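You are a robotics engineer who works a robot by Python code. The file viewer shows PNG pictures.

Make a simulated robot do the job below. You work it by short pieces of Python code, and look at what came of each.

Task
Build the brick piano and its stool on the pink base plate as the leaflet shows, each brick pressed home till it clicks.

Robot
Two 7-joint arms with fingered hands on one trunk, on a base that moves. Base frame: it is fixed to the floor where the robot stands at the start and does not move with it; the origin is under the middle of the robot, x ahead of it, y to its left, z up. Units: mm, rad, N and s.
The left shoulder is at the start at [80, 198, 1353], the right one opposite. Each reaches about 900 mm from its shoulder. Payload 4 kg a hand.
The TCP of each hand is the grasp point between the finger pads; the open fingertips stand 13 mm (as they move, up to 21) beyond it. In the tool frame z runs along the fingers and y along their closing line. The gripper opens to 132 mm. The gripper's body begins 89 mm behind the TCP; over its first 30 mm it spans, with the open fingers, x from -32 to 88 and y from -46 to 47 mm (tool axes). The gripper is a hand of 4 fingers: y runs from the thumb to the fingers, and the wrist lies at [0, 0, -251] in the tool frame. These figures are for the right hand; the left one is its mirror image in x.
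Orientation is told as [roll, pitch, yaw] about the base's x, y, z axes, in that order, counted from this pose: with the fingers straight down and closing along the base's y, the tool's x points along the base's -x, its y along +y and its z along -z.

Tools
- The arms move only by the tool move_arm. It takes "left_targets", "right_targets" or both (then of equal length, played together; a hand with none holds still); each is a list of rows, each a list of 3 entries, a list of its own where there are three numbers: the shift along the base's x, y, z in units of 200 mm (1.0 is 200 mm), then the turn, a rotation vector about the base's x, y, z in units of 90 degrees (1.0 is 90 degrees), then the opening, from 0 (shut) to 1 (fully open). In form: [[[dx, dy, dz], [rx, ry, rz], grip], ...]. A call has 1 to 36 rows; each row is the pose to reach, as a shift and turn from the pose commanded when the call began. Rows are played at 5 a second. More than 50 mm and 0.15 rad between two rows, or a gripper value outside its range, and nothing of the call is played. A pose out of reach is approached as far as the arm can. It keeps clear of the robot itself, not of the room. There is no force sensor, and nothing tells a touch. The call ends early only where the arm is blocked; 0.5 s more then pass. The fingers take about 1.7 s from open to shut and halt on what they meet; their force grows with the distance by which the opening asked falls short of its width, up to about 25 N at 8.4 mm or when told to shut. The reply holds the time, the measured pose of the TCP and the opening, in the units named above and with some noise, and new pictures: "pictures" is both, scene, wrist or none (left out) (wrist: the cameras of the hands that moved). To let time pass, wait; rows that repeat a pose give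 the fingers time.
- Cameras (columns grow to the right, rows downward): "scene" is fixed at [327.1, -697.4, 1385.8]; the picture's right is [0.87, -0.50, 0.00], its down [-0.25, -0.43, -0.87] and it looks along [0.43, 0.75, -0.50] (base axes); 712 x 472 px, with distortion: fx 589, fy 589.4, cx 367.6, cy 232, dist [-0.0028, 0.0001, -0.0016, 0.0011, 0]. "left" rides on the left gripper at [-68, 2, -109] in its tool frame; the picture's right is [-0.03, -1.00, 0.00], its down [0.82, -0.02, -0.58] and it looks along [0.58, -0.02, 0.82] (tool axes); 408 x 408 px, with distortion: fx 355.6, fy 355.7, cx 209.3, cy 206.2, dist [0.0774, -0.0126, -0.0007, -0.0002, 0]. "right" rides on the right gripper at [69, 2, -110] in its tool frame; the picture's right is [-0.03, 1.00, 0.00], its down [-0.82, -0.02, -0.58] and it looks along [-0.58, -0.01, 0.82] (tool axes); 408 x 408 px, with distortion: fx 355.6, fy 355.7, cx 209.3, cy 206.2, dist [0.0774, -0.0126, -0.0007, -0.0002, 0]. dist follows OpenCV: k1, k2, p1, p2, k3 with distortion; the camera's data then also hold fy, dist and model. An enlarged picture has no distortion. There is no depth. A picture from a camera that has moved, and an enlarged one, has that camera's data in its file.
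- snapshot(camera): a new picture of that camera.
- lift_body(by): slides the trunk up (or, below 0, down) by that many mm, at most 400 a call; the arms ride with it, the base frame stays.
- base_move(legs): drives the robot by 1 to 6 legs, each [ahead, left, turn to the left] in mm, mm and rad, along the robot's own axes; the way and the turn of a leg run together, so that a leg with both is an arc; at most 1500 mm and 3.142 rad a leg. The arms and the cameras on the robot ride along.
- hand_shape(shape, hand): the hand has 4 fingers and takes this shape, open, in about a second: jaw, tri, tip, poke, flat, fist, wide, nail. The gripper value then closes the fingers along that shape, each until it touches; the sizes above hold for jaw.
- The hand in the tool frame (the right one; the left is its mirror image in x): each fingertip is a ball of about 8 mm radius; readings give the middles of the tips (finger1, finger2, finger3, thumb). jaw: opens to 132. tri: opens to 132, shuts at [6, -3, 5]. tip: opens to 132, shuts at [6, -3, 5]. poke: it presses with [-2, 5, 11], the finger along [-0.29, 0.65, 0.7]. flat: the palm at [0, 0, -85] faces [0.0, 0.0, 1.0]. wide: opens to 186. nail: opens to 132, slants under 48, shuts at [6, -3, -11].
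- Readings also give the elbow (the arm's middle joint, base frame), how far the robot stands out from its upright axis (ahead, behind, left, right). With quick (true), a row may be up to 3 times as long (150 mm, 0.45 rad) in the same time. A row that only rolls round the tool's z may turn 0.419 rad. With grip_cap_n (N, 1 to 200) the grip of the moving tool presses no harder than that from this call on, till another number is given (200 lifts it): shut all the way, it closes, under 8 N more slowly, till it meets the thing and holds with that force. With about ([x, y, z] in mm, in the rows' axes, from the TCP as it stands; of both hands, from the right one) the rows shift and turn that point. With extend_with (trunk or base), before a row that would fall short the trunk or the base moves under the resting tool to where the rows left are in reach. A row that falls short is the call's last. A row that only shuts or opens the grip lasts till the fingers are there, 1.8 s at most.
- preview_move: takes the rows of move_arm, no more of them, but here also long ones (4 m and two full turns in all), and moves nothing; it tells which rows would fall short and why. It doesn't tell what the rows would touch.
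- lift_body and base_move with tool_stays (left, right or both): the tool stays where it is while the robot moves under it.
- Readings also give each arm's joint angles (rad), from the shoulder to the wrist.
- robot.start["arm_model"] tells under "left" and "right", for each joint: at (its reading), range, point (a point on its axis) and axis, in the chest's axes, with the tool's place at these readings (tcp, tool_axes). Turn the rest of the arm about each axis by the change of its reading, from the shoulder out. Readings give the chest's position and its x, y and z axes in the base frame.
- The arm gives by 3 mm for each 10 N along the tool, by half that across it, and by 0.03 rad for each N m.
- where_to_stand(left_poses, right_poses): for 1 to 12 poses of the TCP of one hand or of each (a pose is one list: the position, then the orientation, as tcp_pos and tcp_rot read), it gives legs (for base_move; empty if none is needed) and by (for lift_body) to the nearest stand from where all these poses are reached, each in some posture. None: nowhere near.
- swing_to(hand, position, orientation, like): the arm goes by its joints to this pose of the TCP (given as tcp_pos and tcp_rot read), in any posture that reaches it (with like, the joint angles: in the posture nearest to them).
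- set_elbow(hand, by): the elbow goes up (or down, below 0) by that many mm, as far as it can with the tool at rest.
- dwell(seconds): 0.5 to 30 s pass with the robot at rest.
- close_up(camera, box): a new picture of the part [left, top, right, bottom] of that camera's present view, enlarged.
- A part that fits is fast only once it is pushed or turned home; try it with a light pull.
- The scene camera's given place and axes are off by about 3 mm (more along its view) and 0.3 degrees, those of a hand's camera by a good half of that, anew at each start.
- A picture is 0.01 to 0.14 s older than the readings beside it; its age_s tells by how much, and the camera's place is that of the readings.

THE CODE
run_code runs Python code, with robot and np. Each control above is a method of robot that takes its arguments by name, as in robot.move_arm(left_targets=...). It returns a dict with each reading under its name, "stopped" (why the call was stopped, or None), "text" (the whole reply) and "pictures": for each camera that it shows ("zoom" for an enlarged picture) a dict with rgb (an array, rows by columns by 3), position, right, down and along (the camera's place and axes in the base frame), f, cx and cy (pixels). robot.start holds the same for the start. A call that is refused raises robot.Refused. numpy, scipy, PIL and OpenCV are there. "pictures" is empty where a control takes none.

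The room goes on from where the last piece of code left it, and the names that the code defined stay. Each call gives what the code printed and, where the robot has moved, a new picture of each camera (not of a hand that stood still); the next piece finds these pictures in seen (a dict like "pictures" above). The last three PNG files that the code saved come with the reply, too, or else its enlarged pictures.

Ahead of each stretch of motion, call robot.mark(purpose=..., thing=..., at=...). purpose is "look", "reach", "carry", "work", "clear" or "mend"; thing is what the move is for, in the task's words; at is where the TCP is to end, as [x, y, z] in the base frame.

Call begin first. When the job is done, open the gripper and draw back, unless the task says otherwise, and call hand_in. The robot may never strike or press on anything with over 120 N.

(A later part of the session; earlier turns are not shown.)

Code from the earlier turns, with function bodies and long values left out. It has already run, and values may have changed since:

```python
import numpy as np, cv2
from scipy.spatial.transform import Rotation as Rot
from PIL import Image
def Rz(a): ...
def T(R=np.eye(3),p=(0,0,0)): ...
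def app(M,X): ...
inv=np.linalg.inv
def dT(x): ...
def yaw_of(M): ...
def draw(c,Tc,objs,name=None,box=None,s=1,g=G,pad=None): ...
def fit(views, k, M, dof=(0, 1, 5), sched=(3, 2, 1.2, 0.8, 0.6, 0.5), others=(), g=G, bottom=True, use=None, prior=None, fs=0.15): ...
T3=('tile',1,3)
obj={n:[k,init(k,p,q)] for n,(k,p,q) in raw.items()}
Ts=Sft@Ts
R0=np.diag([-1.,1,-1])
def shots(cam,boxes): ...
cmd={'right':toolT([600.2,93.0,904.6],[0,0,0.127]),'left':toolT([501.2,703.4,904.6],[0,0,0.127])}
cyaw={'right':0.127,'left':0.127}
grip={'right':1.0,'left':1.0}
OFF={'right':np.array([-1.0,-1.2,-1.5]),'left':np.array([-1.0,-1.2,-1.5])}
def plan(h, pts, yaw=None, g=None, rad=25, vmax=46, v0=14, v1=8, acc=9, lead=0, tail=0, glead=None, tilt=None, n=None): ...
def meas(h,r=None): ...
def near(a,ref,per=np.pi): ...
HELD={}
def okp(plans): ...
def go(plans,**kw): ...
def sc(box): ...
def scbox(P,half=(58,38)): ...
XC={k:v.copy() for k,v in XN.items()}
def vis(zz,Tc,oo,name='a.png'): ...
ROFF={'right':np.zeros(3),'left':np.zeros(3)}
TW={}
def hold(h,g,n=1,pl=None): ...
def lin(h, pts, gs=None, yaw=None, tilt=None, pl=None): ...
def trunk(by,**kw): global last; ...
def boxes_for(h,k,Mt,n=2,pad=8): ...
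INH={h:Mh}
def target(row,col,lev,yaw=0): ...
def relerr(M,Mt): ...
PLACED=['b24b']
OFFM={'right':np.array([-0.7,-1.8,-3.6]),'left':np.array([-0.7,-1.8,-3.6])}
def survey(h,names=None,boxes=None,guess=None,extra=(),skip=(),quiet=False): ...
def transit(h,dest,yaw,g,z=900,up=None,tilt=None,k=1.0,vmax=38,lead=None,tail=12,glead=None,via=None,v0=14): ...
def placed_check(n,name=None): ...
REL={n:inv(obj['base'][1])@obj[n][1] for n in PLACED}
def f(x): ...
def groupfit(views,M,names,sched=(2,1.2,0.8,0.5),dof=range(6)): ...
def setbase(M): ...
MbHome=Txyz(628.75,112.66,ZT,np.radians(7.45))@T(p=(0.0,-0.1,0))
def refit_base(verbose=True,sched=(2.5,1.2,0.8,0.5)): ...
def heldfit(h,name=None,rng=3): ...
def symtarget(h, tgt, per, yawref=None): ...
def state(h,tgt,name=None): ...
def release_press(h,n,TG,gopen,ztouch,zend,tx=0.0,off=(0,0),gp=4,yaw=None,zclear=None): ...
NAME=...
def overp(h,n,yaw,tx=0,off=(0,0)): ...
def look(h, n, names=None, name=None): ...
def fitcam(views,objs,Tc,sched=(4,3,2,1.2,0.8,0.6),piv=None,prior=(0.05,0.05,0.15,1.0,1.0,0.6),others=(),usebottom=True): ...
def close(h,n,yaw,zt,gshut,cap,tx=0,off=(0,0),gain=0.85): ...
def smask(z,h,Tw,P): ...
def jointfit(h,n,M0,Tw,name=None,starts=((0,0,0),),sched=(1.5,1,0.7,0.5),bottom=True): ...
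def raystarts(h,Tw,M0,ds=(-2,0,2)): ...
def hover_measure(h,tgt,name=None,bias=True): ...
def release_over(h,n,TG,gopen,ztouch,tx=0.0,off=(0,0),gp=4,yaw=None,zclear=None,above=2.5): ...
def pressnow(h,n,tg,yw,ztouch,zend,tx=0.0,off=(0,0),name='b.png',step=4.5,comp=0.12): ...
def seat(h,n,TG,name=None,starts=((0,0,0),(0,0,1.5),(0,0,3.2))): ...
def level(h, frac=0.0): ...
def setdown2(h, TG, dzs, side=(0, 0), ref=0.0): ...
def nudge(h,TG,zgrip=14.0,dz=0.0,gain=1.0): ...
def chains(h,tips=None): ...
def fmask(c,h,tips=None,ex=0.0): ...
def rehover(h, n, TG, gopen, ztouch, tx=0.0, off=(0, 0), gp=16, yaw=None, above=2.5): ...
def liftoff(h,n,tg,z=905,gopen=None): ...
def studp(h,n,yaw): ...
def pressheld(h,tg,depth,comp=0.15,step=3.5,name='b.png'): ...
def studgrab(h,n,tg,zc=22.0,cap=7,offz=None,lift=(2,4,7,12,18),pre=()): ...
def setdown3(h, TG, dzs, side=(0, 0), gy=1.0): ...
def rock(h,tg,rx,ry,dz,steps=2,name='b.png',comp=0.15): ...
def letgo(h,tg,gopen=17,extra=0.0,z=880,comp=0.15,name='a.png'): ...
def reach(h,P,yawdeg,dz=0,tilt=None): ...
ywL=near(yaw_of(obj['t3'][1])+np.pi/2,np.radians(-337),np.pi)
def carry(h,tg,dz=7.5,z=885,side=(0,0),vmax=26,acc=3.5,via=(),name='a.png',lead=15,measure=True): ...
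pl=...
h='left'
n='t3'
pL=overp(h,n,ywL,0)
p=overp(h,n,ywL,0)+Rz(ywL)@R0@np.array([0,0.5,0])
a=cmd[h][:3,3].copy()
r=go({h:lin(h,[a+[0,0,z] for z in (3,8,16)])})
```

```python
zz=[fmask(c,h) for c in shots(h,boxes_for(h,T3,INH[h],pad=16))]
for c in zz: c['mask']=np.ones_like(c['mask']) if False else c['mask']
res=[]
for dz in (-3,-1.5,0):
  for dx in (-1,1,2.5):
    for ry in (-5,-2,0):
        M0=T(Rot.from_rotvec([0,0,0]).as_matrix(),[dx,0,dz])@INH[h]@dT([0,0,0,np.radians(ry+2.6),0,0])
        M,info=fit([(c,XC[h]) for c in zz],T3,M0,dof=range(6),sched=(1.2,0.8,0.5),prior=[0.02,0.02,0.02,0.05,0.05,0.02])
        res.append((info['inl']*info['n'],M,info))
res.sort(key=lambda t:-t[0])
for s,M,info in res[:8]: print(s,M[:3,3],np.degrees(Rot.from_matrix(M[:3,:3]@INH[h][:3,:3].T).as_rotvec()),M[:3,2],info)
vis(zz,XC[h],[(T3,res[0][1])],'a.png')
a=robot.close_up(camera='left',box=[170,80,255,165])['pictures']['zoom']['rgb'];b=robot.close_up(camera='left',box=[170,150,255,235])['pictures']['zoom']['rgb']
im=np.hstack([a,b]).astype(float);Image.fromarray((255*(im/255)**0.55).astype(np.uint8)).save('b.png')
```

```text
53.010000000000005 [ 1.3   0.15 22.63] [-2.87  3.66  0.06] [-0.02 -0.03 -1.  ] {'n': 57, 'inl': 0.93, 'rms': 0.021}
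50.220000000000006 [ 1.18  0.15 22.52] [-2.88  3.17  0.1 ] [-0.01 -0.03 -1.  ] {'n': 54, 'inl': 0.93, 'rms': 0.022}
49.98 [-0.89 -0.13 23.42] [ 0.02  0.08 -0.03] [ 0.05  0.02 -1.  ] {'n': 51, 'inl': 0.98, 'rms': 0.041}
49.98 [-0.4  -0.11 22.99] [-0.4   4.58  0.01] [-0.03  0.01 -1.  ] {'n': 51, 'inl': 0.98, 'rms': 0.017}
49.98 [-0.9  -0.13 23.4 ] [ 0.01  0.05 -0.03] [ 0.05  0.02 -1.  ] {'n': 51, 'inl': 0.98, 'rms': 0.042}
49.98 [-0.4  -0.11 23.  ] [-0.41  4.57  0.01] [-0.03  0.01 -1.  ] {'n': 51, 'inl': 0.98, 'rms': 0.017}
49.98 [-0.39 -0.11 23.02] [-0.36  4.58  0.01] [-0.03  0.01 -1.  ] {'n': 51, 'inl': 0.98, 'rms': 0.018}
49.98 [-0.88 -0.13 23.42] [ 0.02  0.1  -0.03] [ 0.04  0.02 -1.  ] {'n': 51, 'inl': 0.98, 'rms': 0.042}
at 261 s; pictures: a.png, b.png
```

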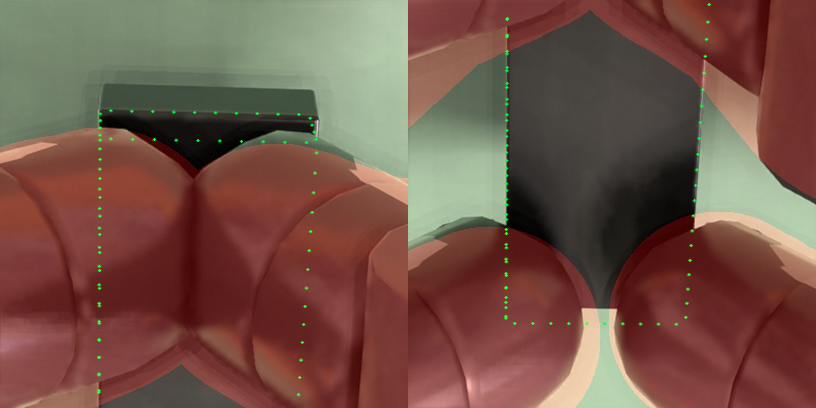

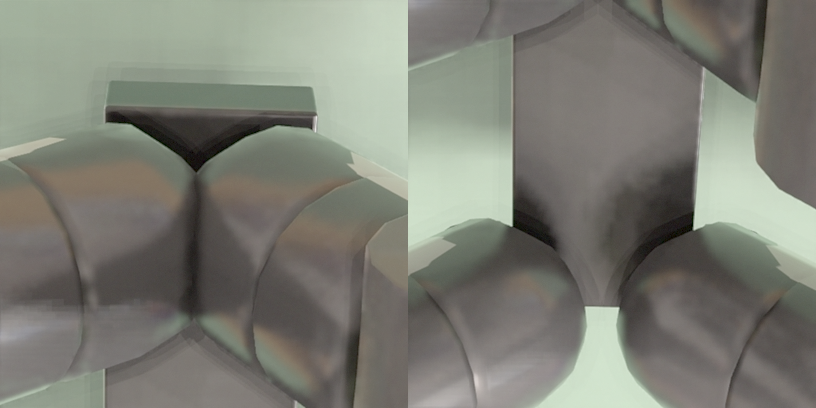

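```python
INH[h]=res[3][1]
robot.mark(purpose='mend',thing=NAME[n],at=[float(v) for v in a0] if False else [float(v) for v in cmd[h][:3,3]-[0,0,18]])
a=cmd[h][:3,3].copy()
r=go({h:lin(h,[a-[0,0,z] for z in (7,12,14.5,14.5,16.5,18.3)],[0,0,0,10/132,10/132,10/132])});print(r[h+'_fingertips'])
del HELD[h]
look(h,n,name='a.png')
```

```text
left t 263.6 rows 6 tcp [844.3 602.4 826.4] err [-0.78 -2.05  2.3 ] rot err [0.26 0.09 0.32] w 10.3
["left joints allow a turn about the tool's z of: [0.873, -5.061]"]
[[-18.1, 12.8, 5.2], [18.4, 13.6, 5.5], [17.8, -13.5, 4.3], [-17.8, -12.9, 5.2]]
survey ['b22b', 't3'] {'n': 67, 'inl': 0.93, 'rms': 0.056} reading-W [ 0.56 -0.79 -5.89] [ 0.   -0.01  0.12]
look t3 [ 0.04 -0.12  0.13] {'n': 78, 'inl': 0.62, 'rms': 0.128} in tool [-2.52  0.61 20.89] OFF [ 1.34  1.26 -8.19] [-0.25 -0.1  -0.2 ]
at 264 s; pictures: scene, left, a.png
```

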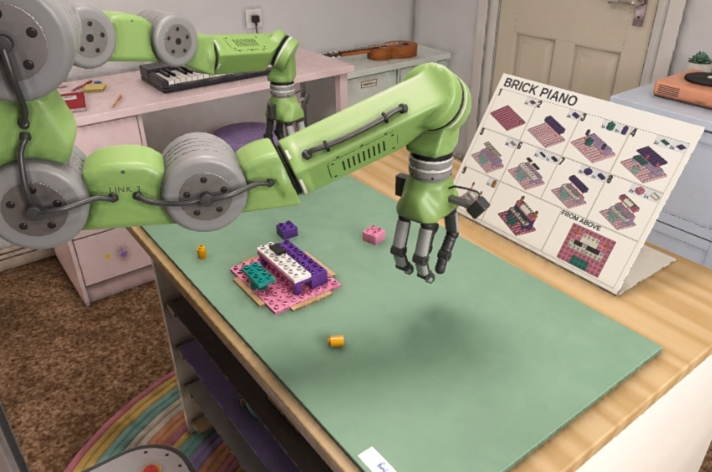

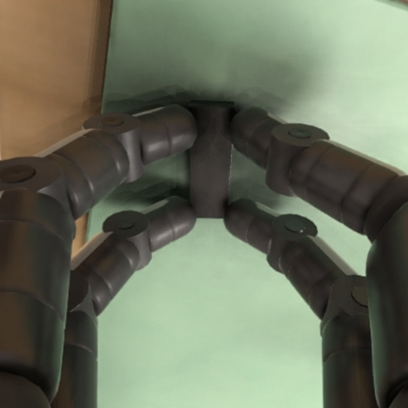

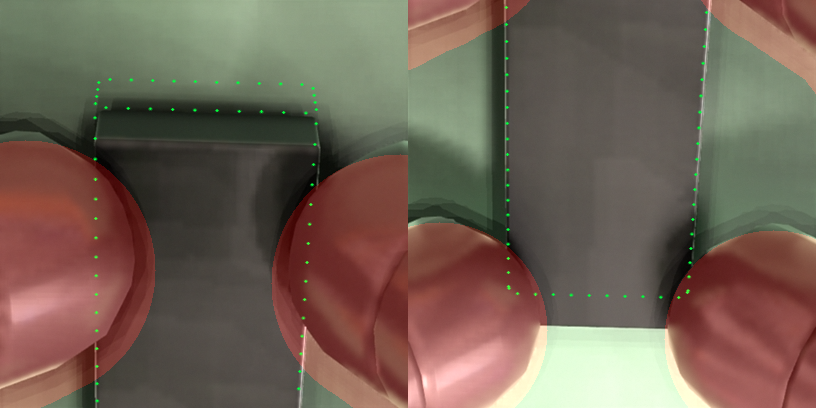

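```python
def toolfit(h,k,Mt,name=None,dxs=(-2,0,2,4),dzs=(-2,0,2),dof=(0,1,2,5),show=4,bottom=True):
    zz=[fmask(c,h) for c in shots(h,boxes_for(h,k,Mt,pad=18))];res=[]
    for dz in dzs:
        for dx in dxs:
            M,info=fit([(c,XC[h]) for c in zz],k,T(p=[dx,0,dz])@Mt,dof=dof,sched=(1.2,0.8,0.5,0.4),bottom=bottom)
            res.append((info['inl']-info['rms'],M,info))
    res.sort(key=lambda t:-t[0])
    for s,M,info in res[:show]: print(M[:3,3],M[:3,2],info)
    if name: vis(zz,XC[h],[(k,res[0][1])],name)
    return res[0][1]
Mt=toolfit(h,T3,inv(TW[h])@obj[n][1],'a.png')
```

```text
[-1.51  0.72 17.79] [ 0.    0.01 -1.  ] {'n': 70, 'inl': 1.0, 'rms': 0.054}
[-0.73  0.71 18.72] [ 0.    0.01 -1.  ] {'n': 73, 'inl': 0.96, 'rms': 0.033}
[-0.72  0.71 18.72] [ 0.    0.01 -1.  ] {'n': 73, 'inl': 0.96, 'rms': 0.033}
[ 1.73  0.73 18.66] [ 0.    0.01 -1.  ] {'n': 65, 'inl': 0.8, 'rms': 0.026}
at 264 s; pictures: a.png
```

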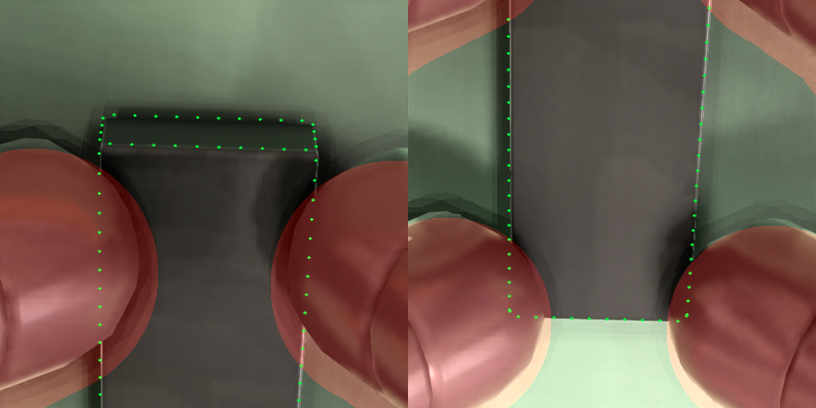

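```python
r=go({h:hold(h,0,2)},grip_cap_n=4);print(r[h+'_fingertips'])
HELD[h]=n;INH[h]=Mt.copy();INH[h][:3,3]=[-0.7,0,19.5];a=cmd[h][:3,3].copy()
robot.mark(purpose='carry',thing=NAME[n],at=[float(v) for v in target(3,6,32)[:3,3]+[0,0,16]])
r=go({h:lin(h,[a+[0,0,z] for z in (3,8,16)])});print(r[h+'_fingertips'])
INH[h]=toolfit(h,T3,INH[h],'a.png',dxs=(-1,0,1),dzs=(-1,0.5,2),dof=(0,1,2,3,5))
```

```text
left t 264.5 rows 2 tcp [844.5 603.6 827.8] err [-0.58 -0.85  3.7 ] rot err [0.26 0.09 0.32] w 6.9
["left joints allow a turn about the tool's z of: [0.873, -5.061]"]
[[-18.2, 9.2, 4.1], [18.2, 10.4, 4.3], [18.2, -8.4, 4.1], [-18.1, -8.2, 3.7]]
left t 265.6 rows 3 tcp [842.9 602.6 840.3] err [-2.18 -1.85  0.2 ] rot err [0.14 0.23 0.21] w 6.3
["left joints allow a turn about the tool's z of: [0.873, -5.061]"]
[[-18.2, 9.2, 4.1], [18.2, 10.4, 4.3], [17.8, -9.2, 5.2], [-18.0, -7.8, 4.5]]
[-0.3   0.17 20.72] [-0.02  0.01 -1.  ] {'n': 54, 'inl': 1.0, 'rms': 0.031}
[-0.3   0.17 20.72] [-0.02  0.01 -1.  ] {'n': 54, 'inl': 1.0, 'rms': 0.031}
[-0.3   0.17 20.72] [-0.02  0.01 -1.  ] {'n': 54, 'inl': 1.0, 'rms': 0.032}
[-0.3   0.17 20.72] [-0.02  0.01 -1.  ] {'n': 54, 'inl': 1.0, 'rms': 0.032}
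at 266 s; pictures: scene, left, a.png
```

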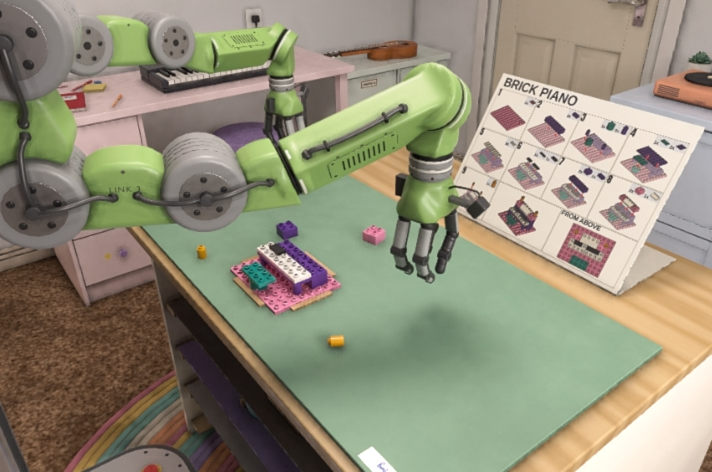

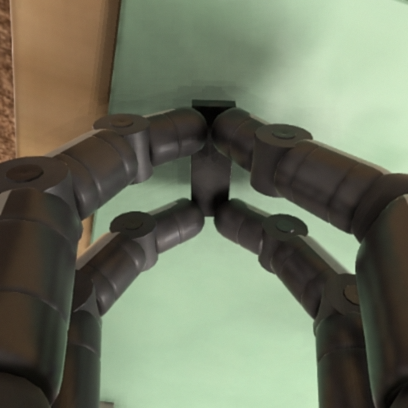

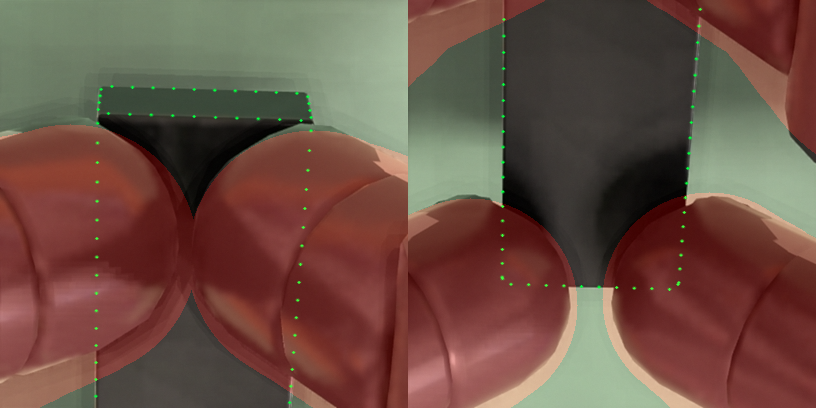

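```python
trunk(54)
tgL=symtarget(h,(3,6,32),np.pi,np.radians(-262.6));print(tgL)
OFF[h]=np.array([-0.3,-0.8,-3.3]);ROFF[h]=np.radians([0.1,0.2,-0.1])
TG,e=carry(h,tgL,dz=7.5,z=894,vmax=32,acc=4,lead=0)
```

```text
trunk None [224.3, 171.3, 1321.2] [('right', array([ 2.3,  0.2, -0.4])), ('left', array([-1.68, -1.25,  1.7 ]))]
(3, 6, 32, np.float64(3.141592653589793))
[639.04  87.41 874.61] -262.16812951346134 [ 0.99  0.78 -0.  ] [ 0.1  0.2 -0.1]
left t 273.3 rows 24 tcp [637.5  85.9 876. ] err [-1.54 -1.51  1.39] rot err [ 0.03 -0.3  -0.1 ] w 6.2
["left joints allow a turn about the tool's z of: [3.142, -3.316]"]
base [ 0.   -0.01  0.  ] home [-0.95 -0.87 -0.12] {'n': 3679, 'inl': 0.68}
held t3 pos [-0.69  0.12 20.36] change [-0.05 -0.39  0.36 -0.77 -1.72 -0.14] {'n': 57, 'inl': 0.98, 'rms': 0.024}
survey ['b24a', 'b24b', 'tealp', 'wpa', 'wpb', 'p44a', 'p44b', 'tealr', 'lega', 't2', 'base'] {'n': 1953, 'inl': 0.88, 'rms': 0.091} reading-W [-0.76 -2.63 -3.92] [ 0.37 -0.08  0.06]
>> err(plate axes) [-0.92  0.75 10.92 -0.75  1.81 -0.71] {'n': 105, 'inl': 0.94, 'rms': 0.072} in hand [-1.01  0.21 19.3 ] give [-1.08  0.32  2.01]
at 273 s; pictures: scene, right, left, a.png
```

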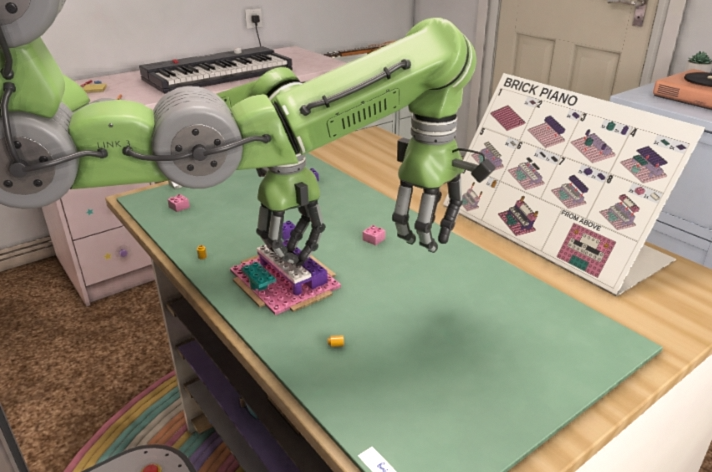

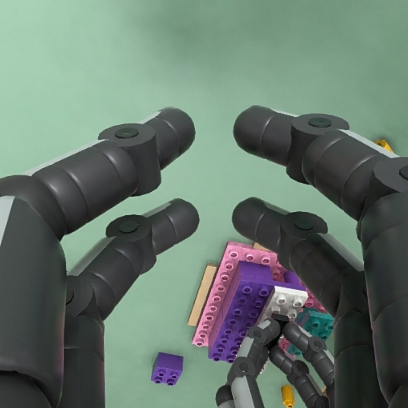

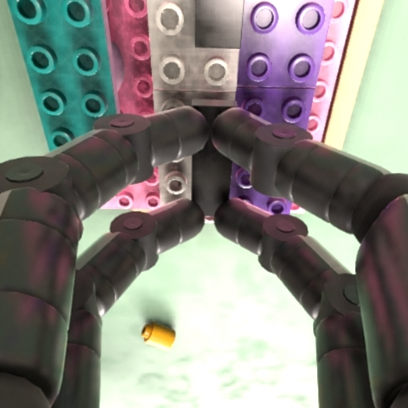

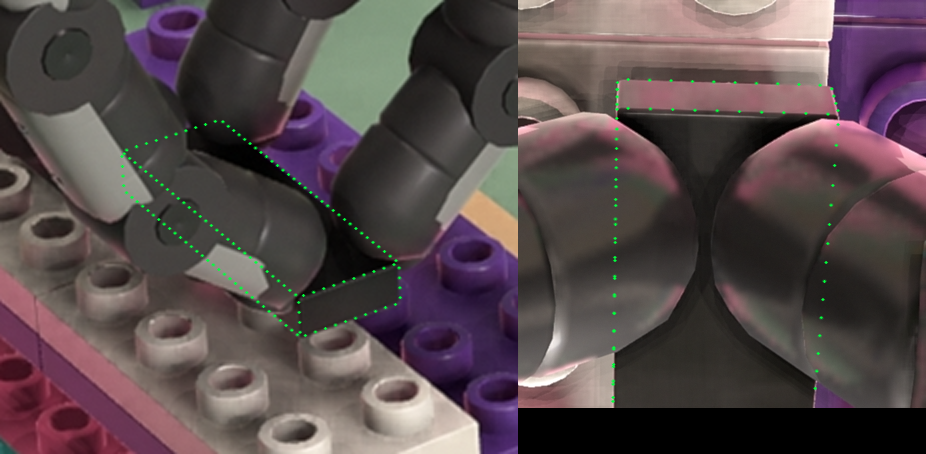

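```python
r=go({h:setdown3(h,TG,[8.5,6.5,5,3.6,2.6])});print(r[h+'_fingertips'])
TG,e=hover_measure(h,tgL,'a.png',bias=False)
```

```text
left t 274.6 rows 5 tcp [637.7  85.8 870.3] err [-2.36 -0.98  4.01] rot err [-0.04 -0.19  0.1 ] w 6.2
["left joints allow a turn about the tool's z of: [3.142, -3.316]"]
[[-17.6, 9.1, 3.9], [18.2, 10.4, 4.3], [17.8, -9.2, 5.2], [-18.0, -7.8, 4.5]]
base [-0.04  0.13  0.03] home [-1.   -0.74 -0.08] {'n': 3677, 'inl': 0.65}
held t3 pos [-0.62  0.06 20.46] change [-0.2   0.38 -1.16 -0.24  0.12  0.16] {'n': 71, 'inl': 0.99, 'rms': 0.024}
survey ['b24a', 'b24b', 'tealp', 'wpa', 'wpb', 'p44a', 'p44b', 'tealr', 'lega', 't2', 'base'] {'n': 1720, 'inl': 0.87, 'rms': 0.094} reading-W [-1.33 -2.07 -1.92] [ 0.28 -0.01 -0.01]
>> err(plate axes) [-0.08 -0.11  3.31 -0.73  1.63  0.39] {'n': 115, 'inl': 0.88, 'rms': 0.058} in hand [-1.02  0.06 19.21] give [-0.25 -0.03  0.62]
at 275 s; pictures: scene, left, a.png
```

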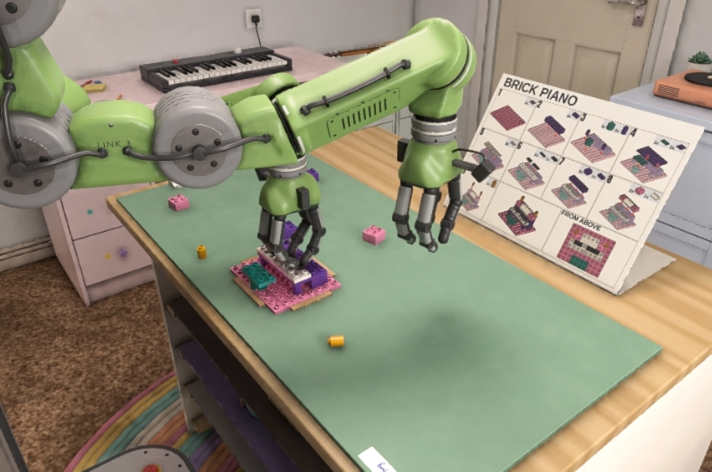

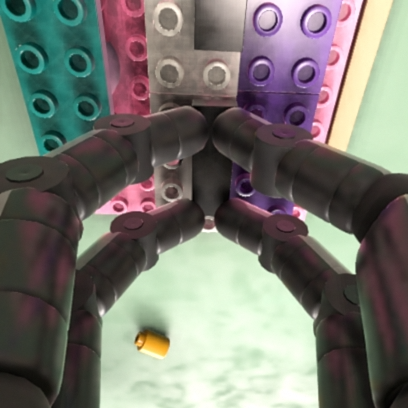

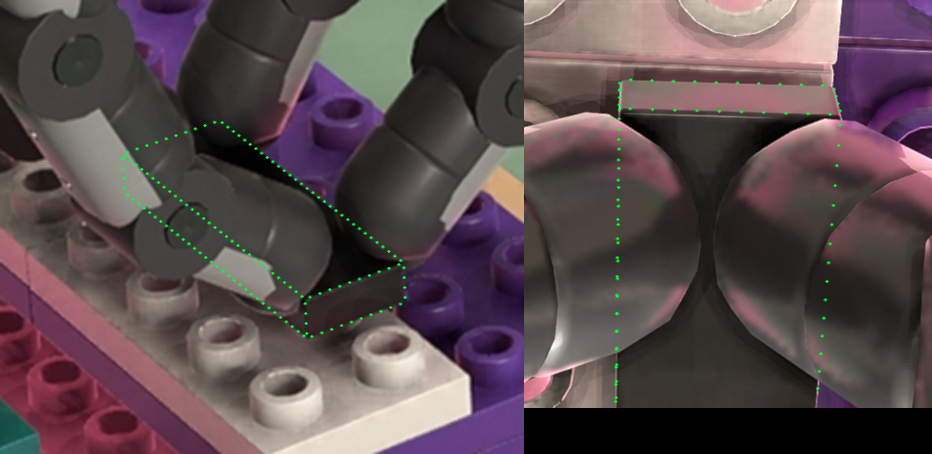

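```python
robot.mark(purpose='work',thing=NAME[n],at=[float(v) for v in cmd[h][:3,3]-[0,0,4]])
e=rock(h,tgL,0,0,11.5,steps=3,comp=0.08)
```

```text
left t 275.5 rows 3 tcp [638.3  85.4 865.3] err [-1.06 -1.99 10.51] rot err [-0.32 -0.64  0.1 ] w 7.1
["left joints allow a turn about the tool's z of: [3.142, -3.142]"]
[[-17.3, 9.8, 3.2], [18.2, 10.4, 4.3], [17.5, -9.1, 3.8], [-18.0, -7.8, 4.5]]
base [-0.   -0.03 -0.01] home [-1.   -0.77 -0.09] {'n': 3678, 'inl': 0.64}
survey ['b24a', 'b24b', 'tealp', 'wpa', 'wpb', 'p44a', 'p44b', 'tealr', 'lega', 't2', 'base'] {'n': 1516, 'inl': 0.86, 'rms': 0.095} reading-W [-0.72 -2.48 -3.12] [ 0.3   0.   -0.05]
>> seat t3 [-0.26 -0.05 -0.01 -0.83  0.83  0.17] {'n': 80, 'inl': 0.88, 'rms': 0.05}  give [ 0.44 -0.63  8.32] force ~28 N  TCP [ 0.   -1.02 18.72]
at 276 s; pictures: scene, left, b.png
```

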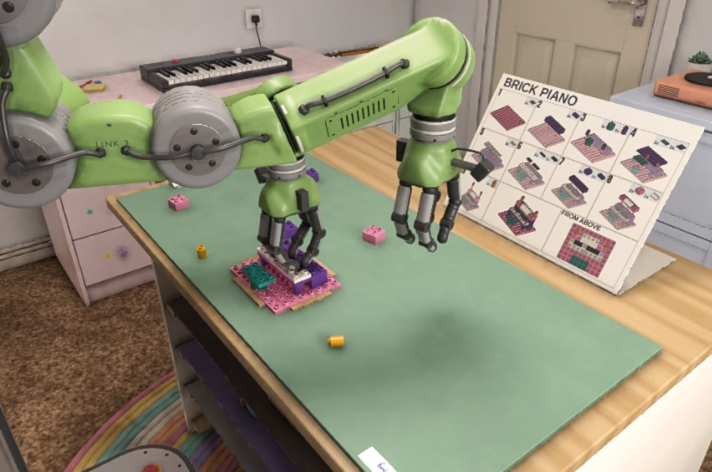

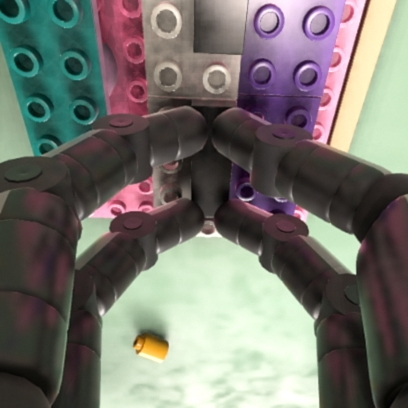

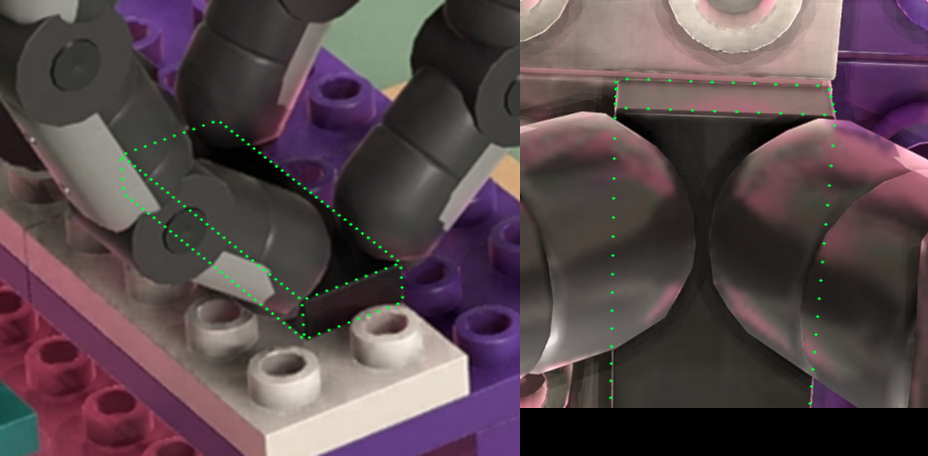

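```python
info=letgo(h,tgL,5,extra=3,z=893)
Tw=survey(h,skip=['t3']);M,info=jointfit(h,'t3',target(*tgL),Tw,'b.png',starts=((0,0,0),(0,0,1.5)),bottom=False);print(relerr(M,target(*tgL)),info)
```

```text
left t 277.7 rows 9 tcp [637.8  84.9 894.4] err [-2.   -1.86  1.4 ] rot err [ 0.06  0.19 -0.1 ] w 4.5
["left joints allow a turn about the tool's z of: [3.142, -3.316]"]
!!! base fit poor
base [-0.26 -0.92 -0.44] home [-1.26 -1.69 -0.53] {'n': 3545, 'inl': 0.26}
check t3 [ 3.01  0.89 -4.45] {'n': 96, 'inl': 0.49, 'rms': 0.19}
survey ['b24a', 'b24b', 'tealp', 'wpa', 'wpb', 'p44a', 'p44b', 'tealr', 'lega', 't2', 'base'] {'n': 2061, 'inl': 0.86, 'rms': 0.099} reading-W [-0.45 -2.62 -0.18] [-1.12 -0.14 -0.46]
[-0.14  0.28 -1.1   0.92  1.49  0.38] {'n': 152, 'inl': 0.64, 'rms': 0.044}
at 278 s; pictures: scene, left, a.png, b.png
```

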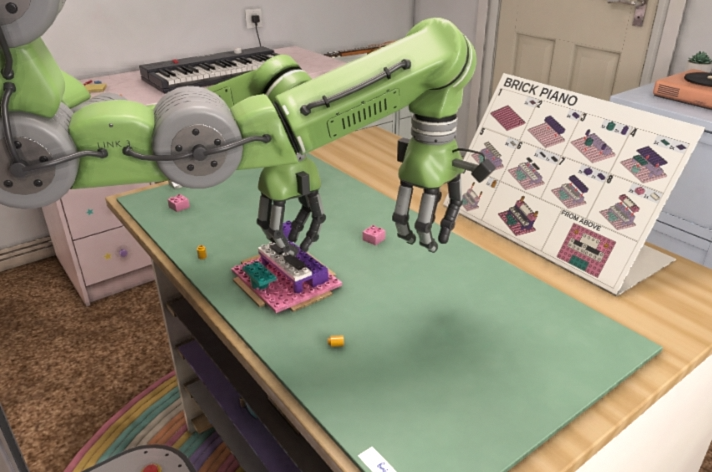

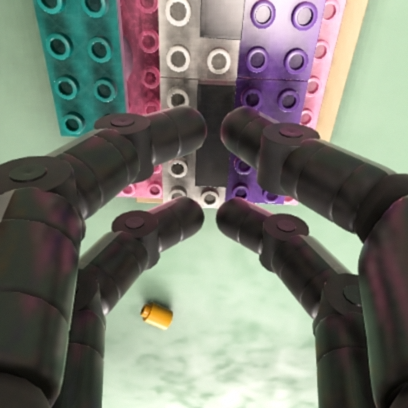

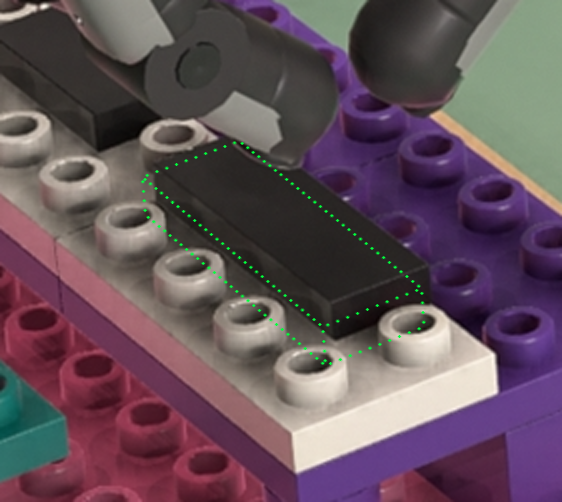

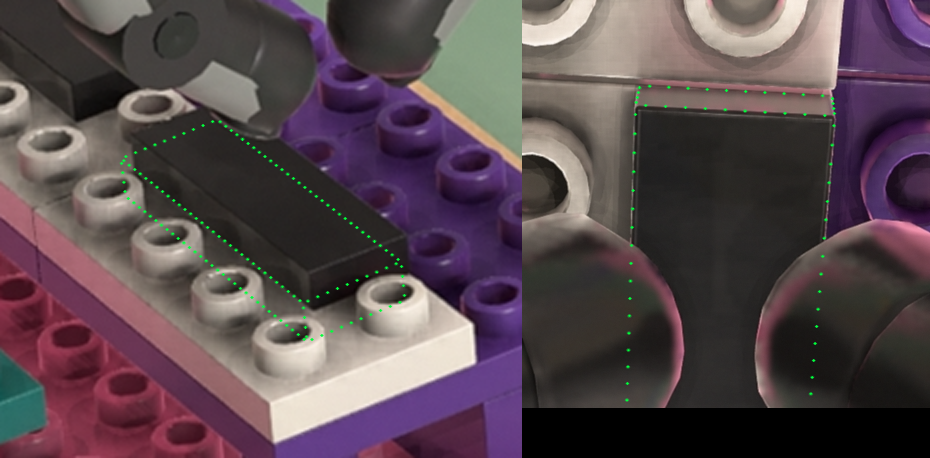

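```python
Mb0=obj['base'][1].copy();zb=sc(scbox(app(Mb0,[0,0,18]),(62,42)))
res=[]
for d in ([0,0,2,0,0,0],[0,0,3,-0.02,0,0],[0,-2,3,-0.02,0,0],[0,0,4,0,0,0],[2,-2,2,-0.03,0,0]):
    M,info=groupfit([(zb,Ts)],Mb0@dT(np.array(d,float)),PLACED,sched=(3,2,1.2,0.8,0.5),dof=range(6));res.append((info['inl'],M));print(relerr(M,MbHome),info)
M=max(res,key=lambda t:t[0])[1]
draw(zb,Ts,[(obj['base'][0],M)]+[(obj[m][0],M@REL[m]) for m in PLACED],'a.png',s=2)
Image.fromarray(zb['rgb']).resize((1424,int(zb['rgb'].shape[0]*1424/zb['rgb'].shape[1])),Image.LANCZOS).save('b.png')
```

```text
[-0.03 -3.71  2.86 -1.78 -0.01 -0.58] {'n': 3546, 'inl': 0.73}
[-0.03 -3.71  2.86 -1.78 -0.01 -0.58] {'n': 3546, 'inl': 0.74}
[-0.03 -3.71  2.86 -1.78 -0.01 -0.58] {'n': 3546, 'inl': 0.73}
[-1.04 -2.15  4.28  0.02  0.08  0.64] {'n': 3545, 'inl': 0.4}
[-0.03 -3.71  2.86 -1.78 -0.01 -0.58] {'n': 3546, 'inl': 0.73}
at 278 s; pictures: a.png, b.png
```

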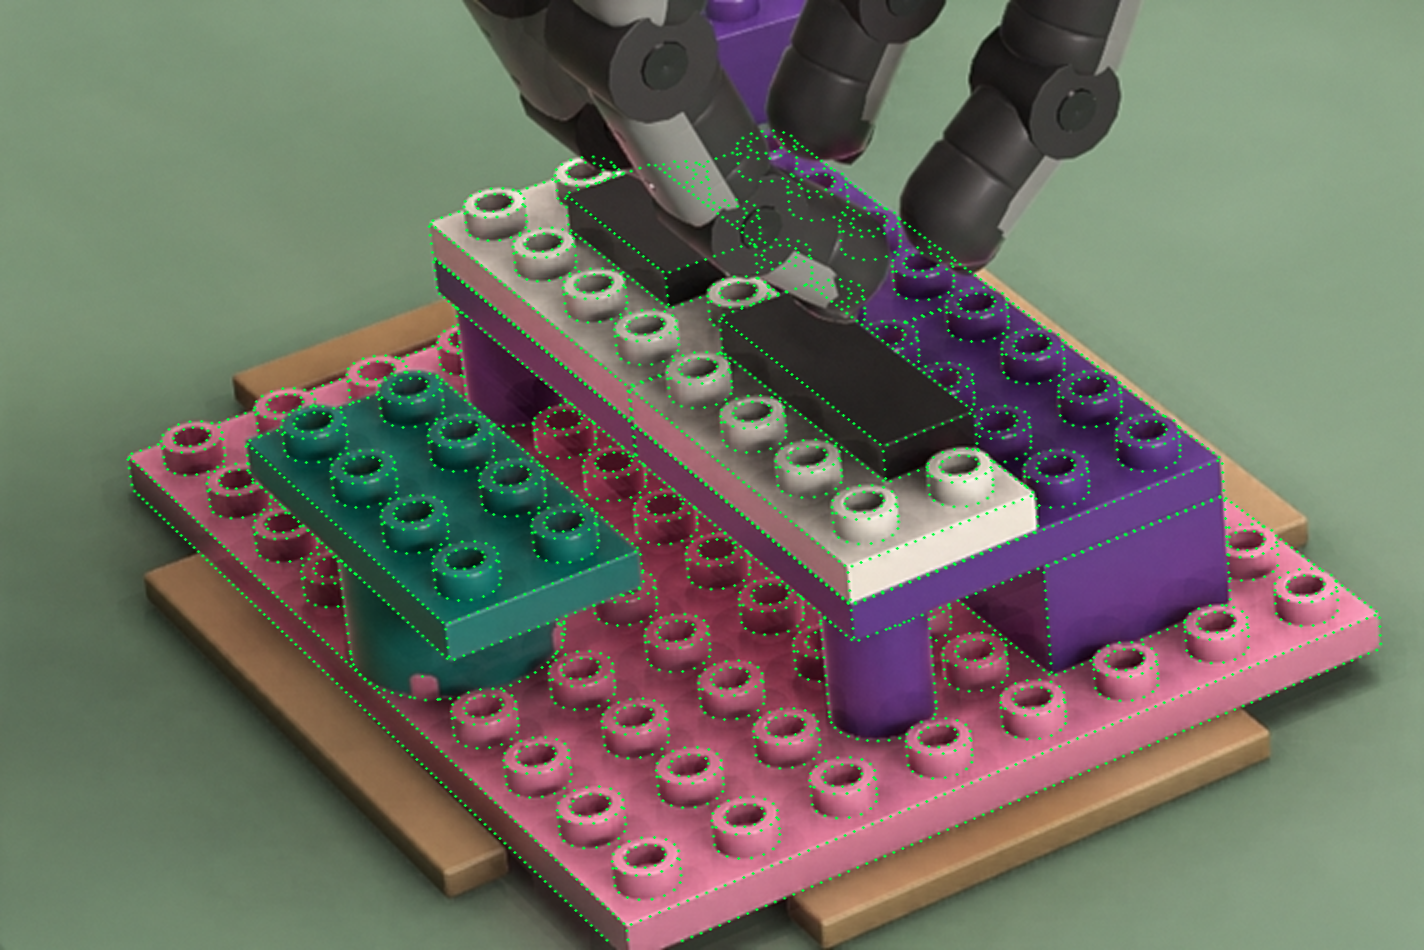

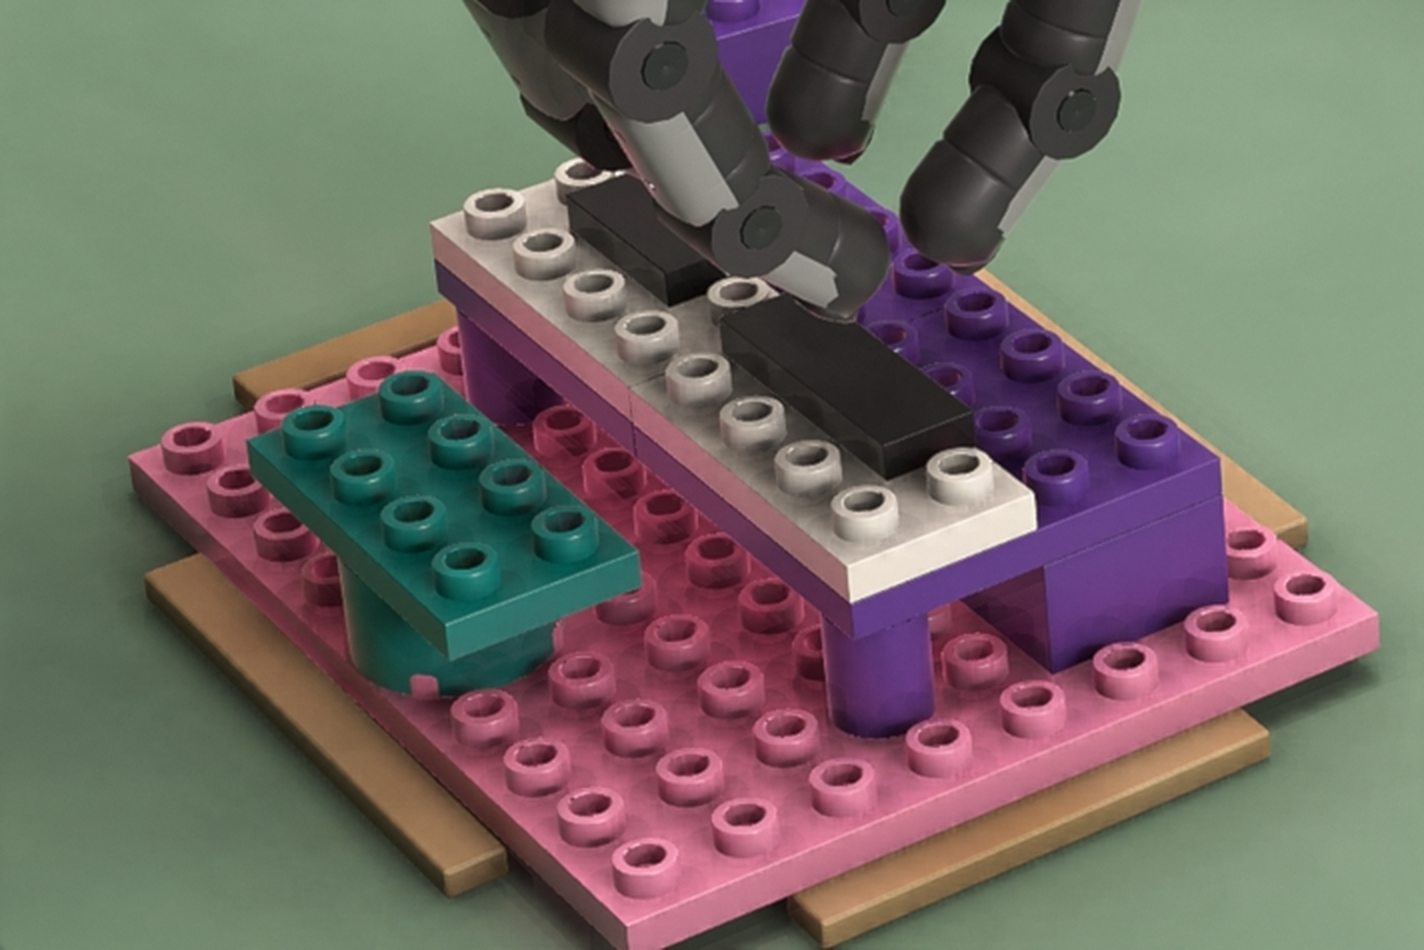

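```python
Mtilt=M.copy()
OFF[h]=np.array([-0.6,-1.0,-4.0]);ROFF[h]=np.radians([0.1,0.2,-0.1])
f=lambda x,y,z:np.r_[app(MbHome,[x,y,0])[:2],z]+OFF[h]
robot.mark(purpose='mend',thing='pink base plate',at=[float(v) for v in f(10,-89.3,850)])
yw=cyaw[h]
pl=plan(h,[f(10,-97,896),f(10,-97,851)],yaw=near(yaw_of(MbHome)+np.pi/2,yw,np.pi),rad=12,vmax=22,acc=5,tilt=ROFF[h])
print(okp({h:pl}))
r=go({h:pl})
Tw=T(p=-OFFM[h])@meas(h);print(app(inv(MbHome),Tw[:3,3]))
z=sc(scbox(app(MbHome,[10,-70,30]),(50,33)));Image.fromarray(z['rgb']).save('a.png')
```

```text
(True, 'every row is in reach\nleft fingertips at the last pose, as now bent (base frame): [[637.0, 32.0, 843.0], [641.0, -4.0, 843.0], [661.0, -1.0, 843.0], [657.0, 34.0, 843.0]]')
left t 279.8 rows 8 tcp [649.7  16.2 848.8] err [-0.96 -0.48  1.8 ] rot err [ 0.06 -0.06  0.17] w 4.8
["left joints allow a turn about the tool's z of: [3.142, -2.967]"]
[  9.27 -96.16  40.03]
at 280 s; pictures: scene, left, a.png
```

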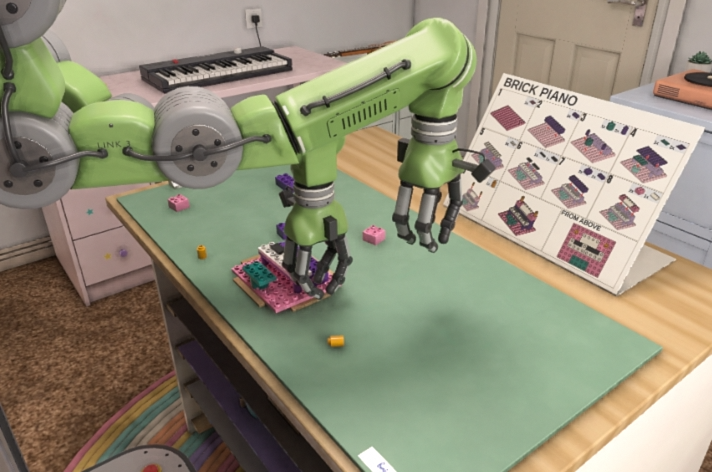

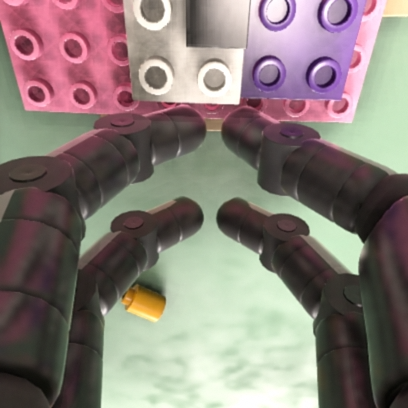

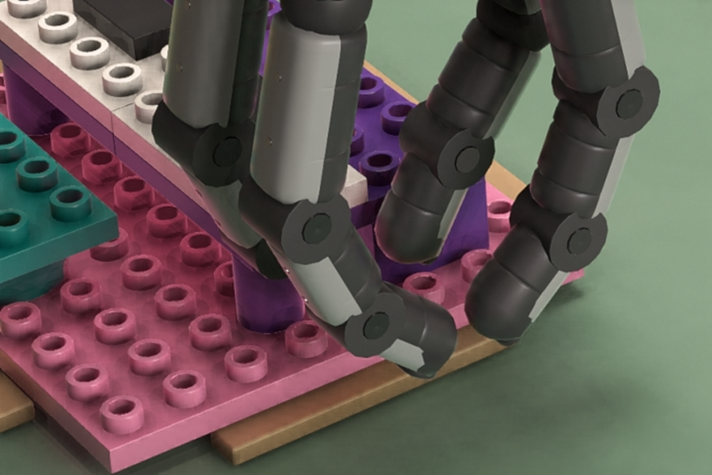

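```python
def base6(M0s):
    zb=sc(scbox(app(MbHome,[0,0,18]),(62,42)));res=[]
    for M0 in M0s:
        M,info=groupfit([(zb,Ts)],M0,PLACED,sched=(3,2,1.2,0.8,0.5),dof=range(6));res.append((info['inl'],M));print(relerr(M,MbHome),info)
    M=max(res,key=lambda t:t[0])[1]
    draw(zb,Ts,[(obj['base'][0],M)]+[(obj[m][0],M@REL[m]) for m in PLACED],'a.png',s=1);return M
a=cmd[h][:3,3].copy();u=MbHome[:3,1]
r=go({h:lin(h,[a+u*d for d in (2.5,4.5,6,7.2)])})
M=base6([Mtilt,MbHome])
```

```text
left t 280.9 rows 4 tcp [647.4  22.4 848.3] err [-2.32 -1.42  1.3 ] rot err [-0.04 -0.19  0.17] w 4.8
["left joints allow a turn about the tool's z of: [3.142, -2.967]"]
[ 0.21 -2.    2.82 -1.8  -0.01 -0.3 ] {'n': 3542, 'inl': 0.58}
[ 1.01  0.38  0.3  -0.05 -0.33 -0.43] {'n': 3546, 'inl': 0.28}
at 281 s; pictures: scene, left, a.png
```

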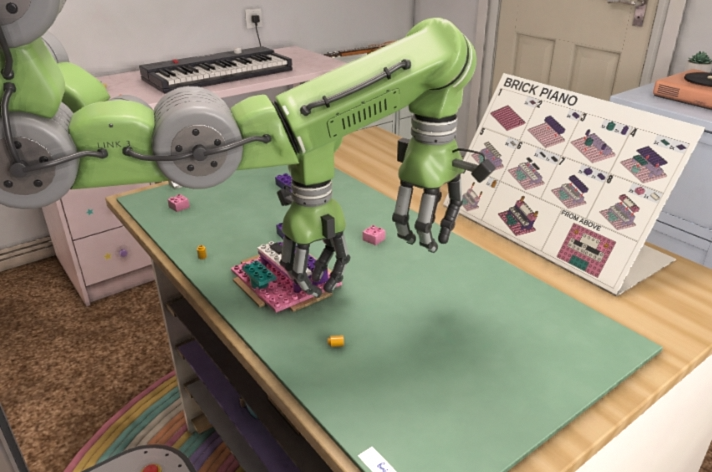

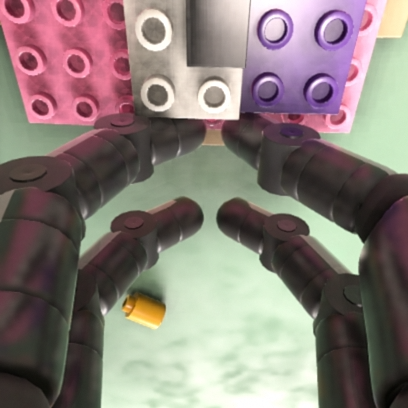

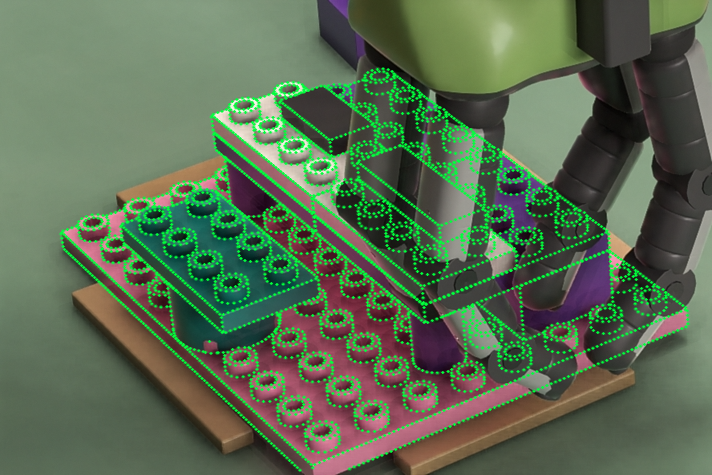

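```python
Mtilt=M.copy();a=cmd[h][:3,3].copy()
r=go({h:lin(h,[a+u*d for d in (1.2,2.3)])})
M=base6([Mtilt@dT([0,2,0,0,0,0]),MbHome])
```

```text
left t 281.8 rows 2 tcp [647.2  24.5 849.1] err [-2.22 -1.6   2.1 ] rot err [-0.04 -0.19  0.17] w 4.8
["left joints allow a turn about the tool's z of: [3.142, -2.967]"]
[ 1.69  3.19 -0.25 -2.23 -0.3  -0.43] {'n': 3538, 'inl': 0.25}
[-0.13  0.17  0.5   0.02  0.01 -0.33] {'n': 3546, 'inl': 0.58}
at 282 s; pictures: scene, a.png
```

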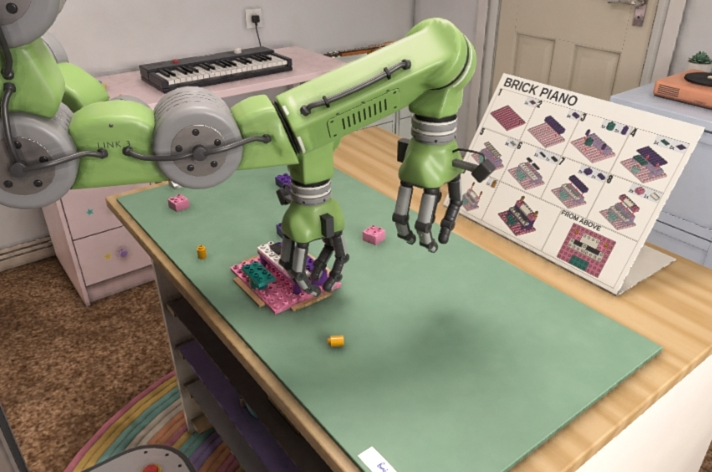

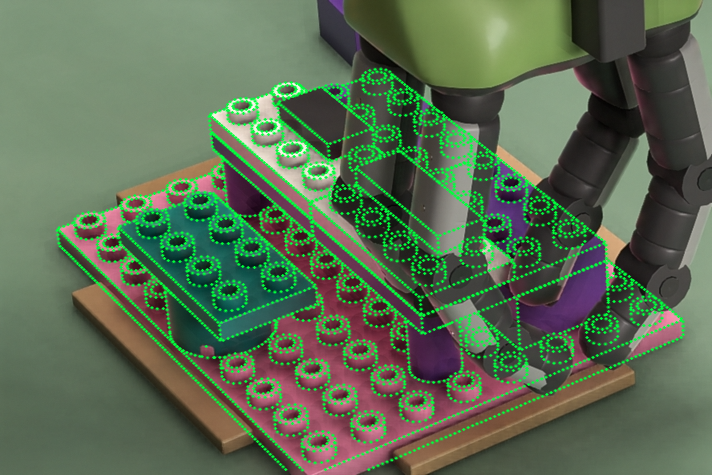

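```python
n='b24c';ywL=near(yaw_of(obj[n][1])+np.pi/2,cyaw[h],np.pi);print(np.degrees(ywL))
OFF[h]=np.array([-0.8,-1.2,-3.8])
pL=studp(h,n,ywL);a=cmd[h][:3,3].copy()
robot.mark(purpose='reach',thing=NAME[n],at=[float(v) for v in pL+[0,0,35]])
pl=lin(h,[a-u*3,a-u*5+[0,0,5]])
sv=(cmd[h].copy(),cyaw[h],grip[h]);cmd[h]=pl[-1][0]
pl+=transit(h,pL+[0,0,44],ywL,14/132,z=902,vmax=36,via=[],lead=45)
cmd[h],cyaw[h],grip[h]=sv
r=go({h:pl},grip_cap_n=7)
setbase(MbHome@dT([-0.4,-0.3,0,0,0,np.radians(-0.33)]));refit_base();placed_check('t3','a.png');placed_check('t2')
look(h,n,name='b.png')
```

```text
-264.44360946900485
left t 286.3 rows 20 tcp [778.5 457.6 853.1] err [-1.06  0.38  1.5 ] rot err [0.03 0.22 0.06] w 13.3
["left joints allow a turn about the tool's z of: [2.269, -3.84]"]
base [0.92 1.33 0.26] home [ 0.53  1.03 -0.07] {'n': 3549, 'inl': 0.86}
check t3 [-0.28  0.06 -0.06] {'n': 96, 'inl': 0.93, 'rms': 0.079}
check t2 [-0.25  0.23 -0.48] {'n': 74, 'inl': 0.89, 'rms': 0.104}
survey ['b24c', 'b22b'] {'n': 603, 'inl': 0.85, 'rms': 0.109} reading-W [-0.44 -1.97 -3.61] [ 0.13 -0.14  0.1 ]
look b24c [-0.    0.02  0.04] {'n': 427, 'inl': 0.82, 'rms': 0.085} in tool [ 8.81 -2.36 45.28] OFF [ 0.62 -2.35 -5.11] [ 0.09 -0.35  0.04]
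at 286 s; pictures: scene, left, a.png, b.png
```

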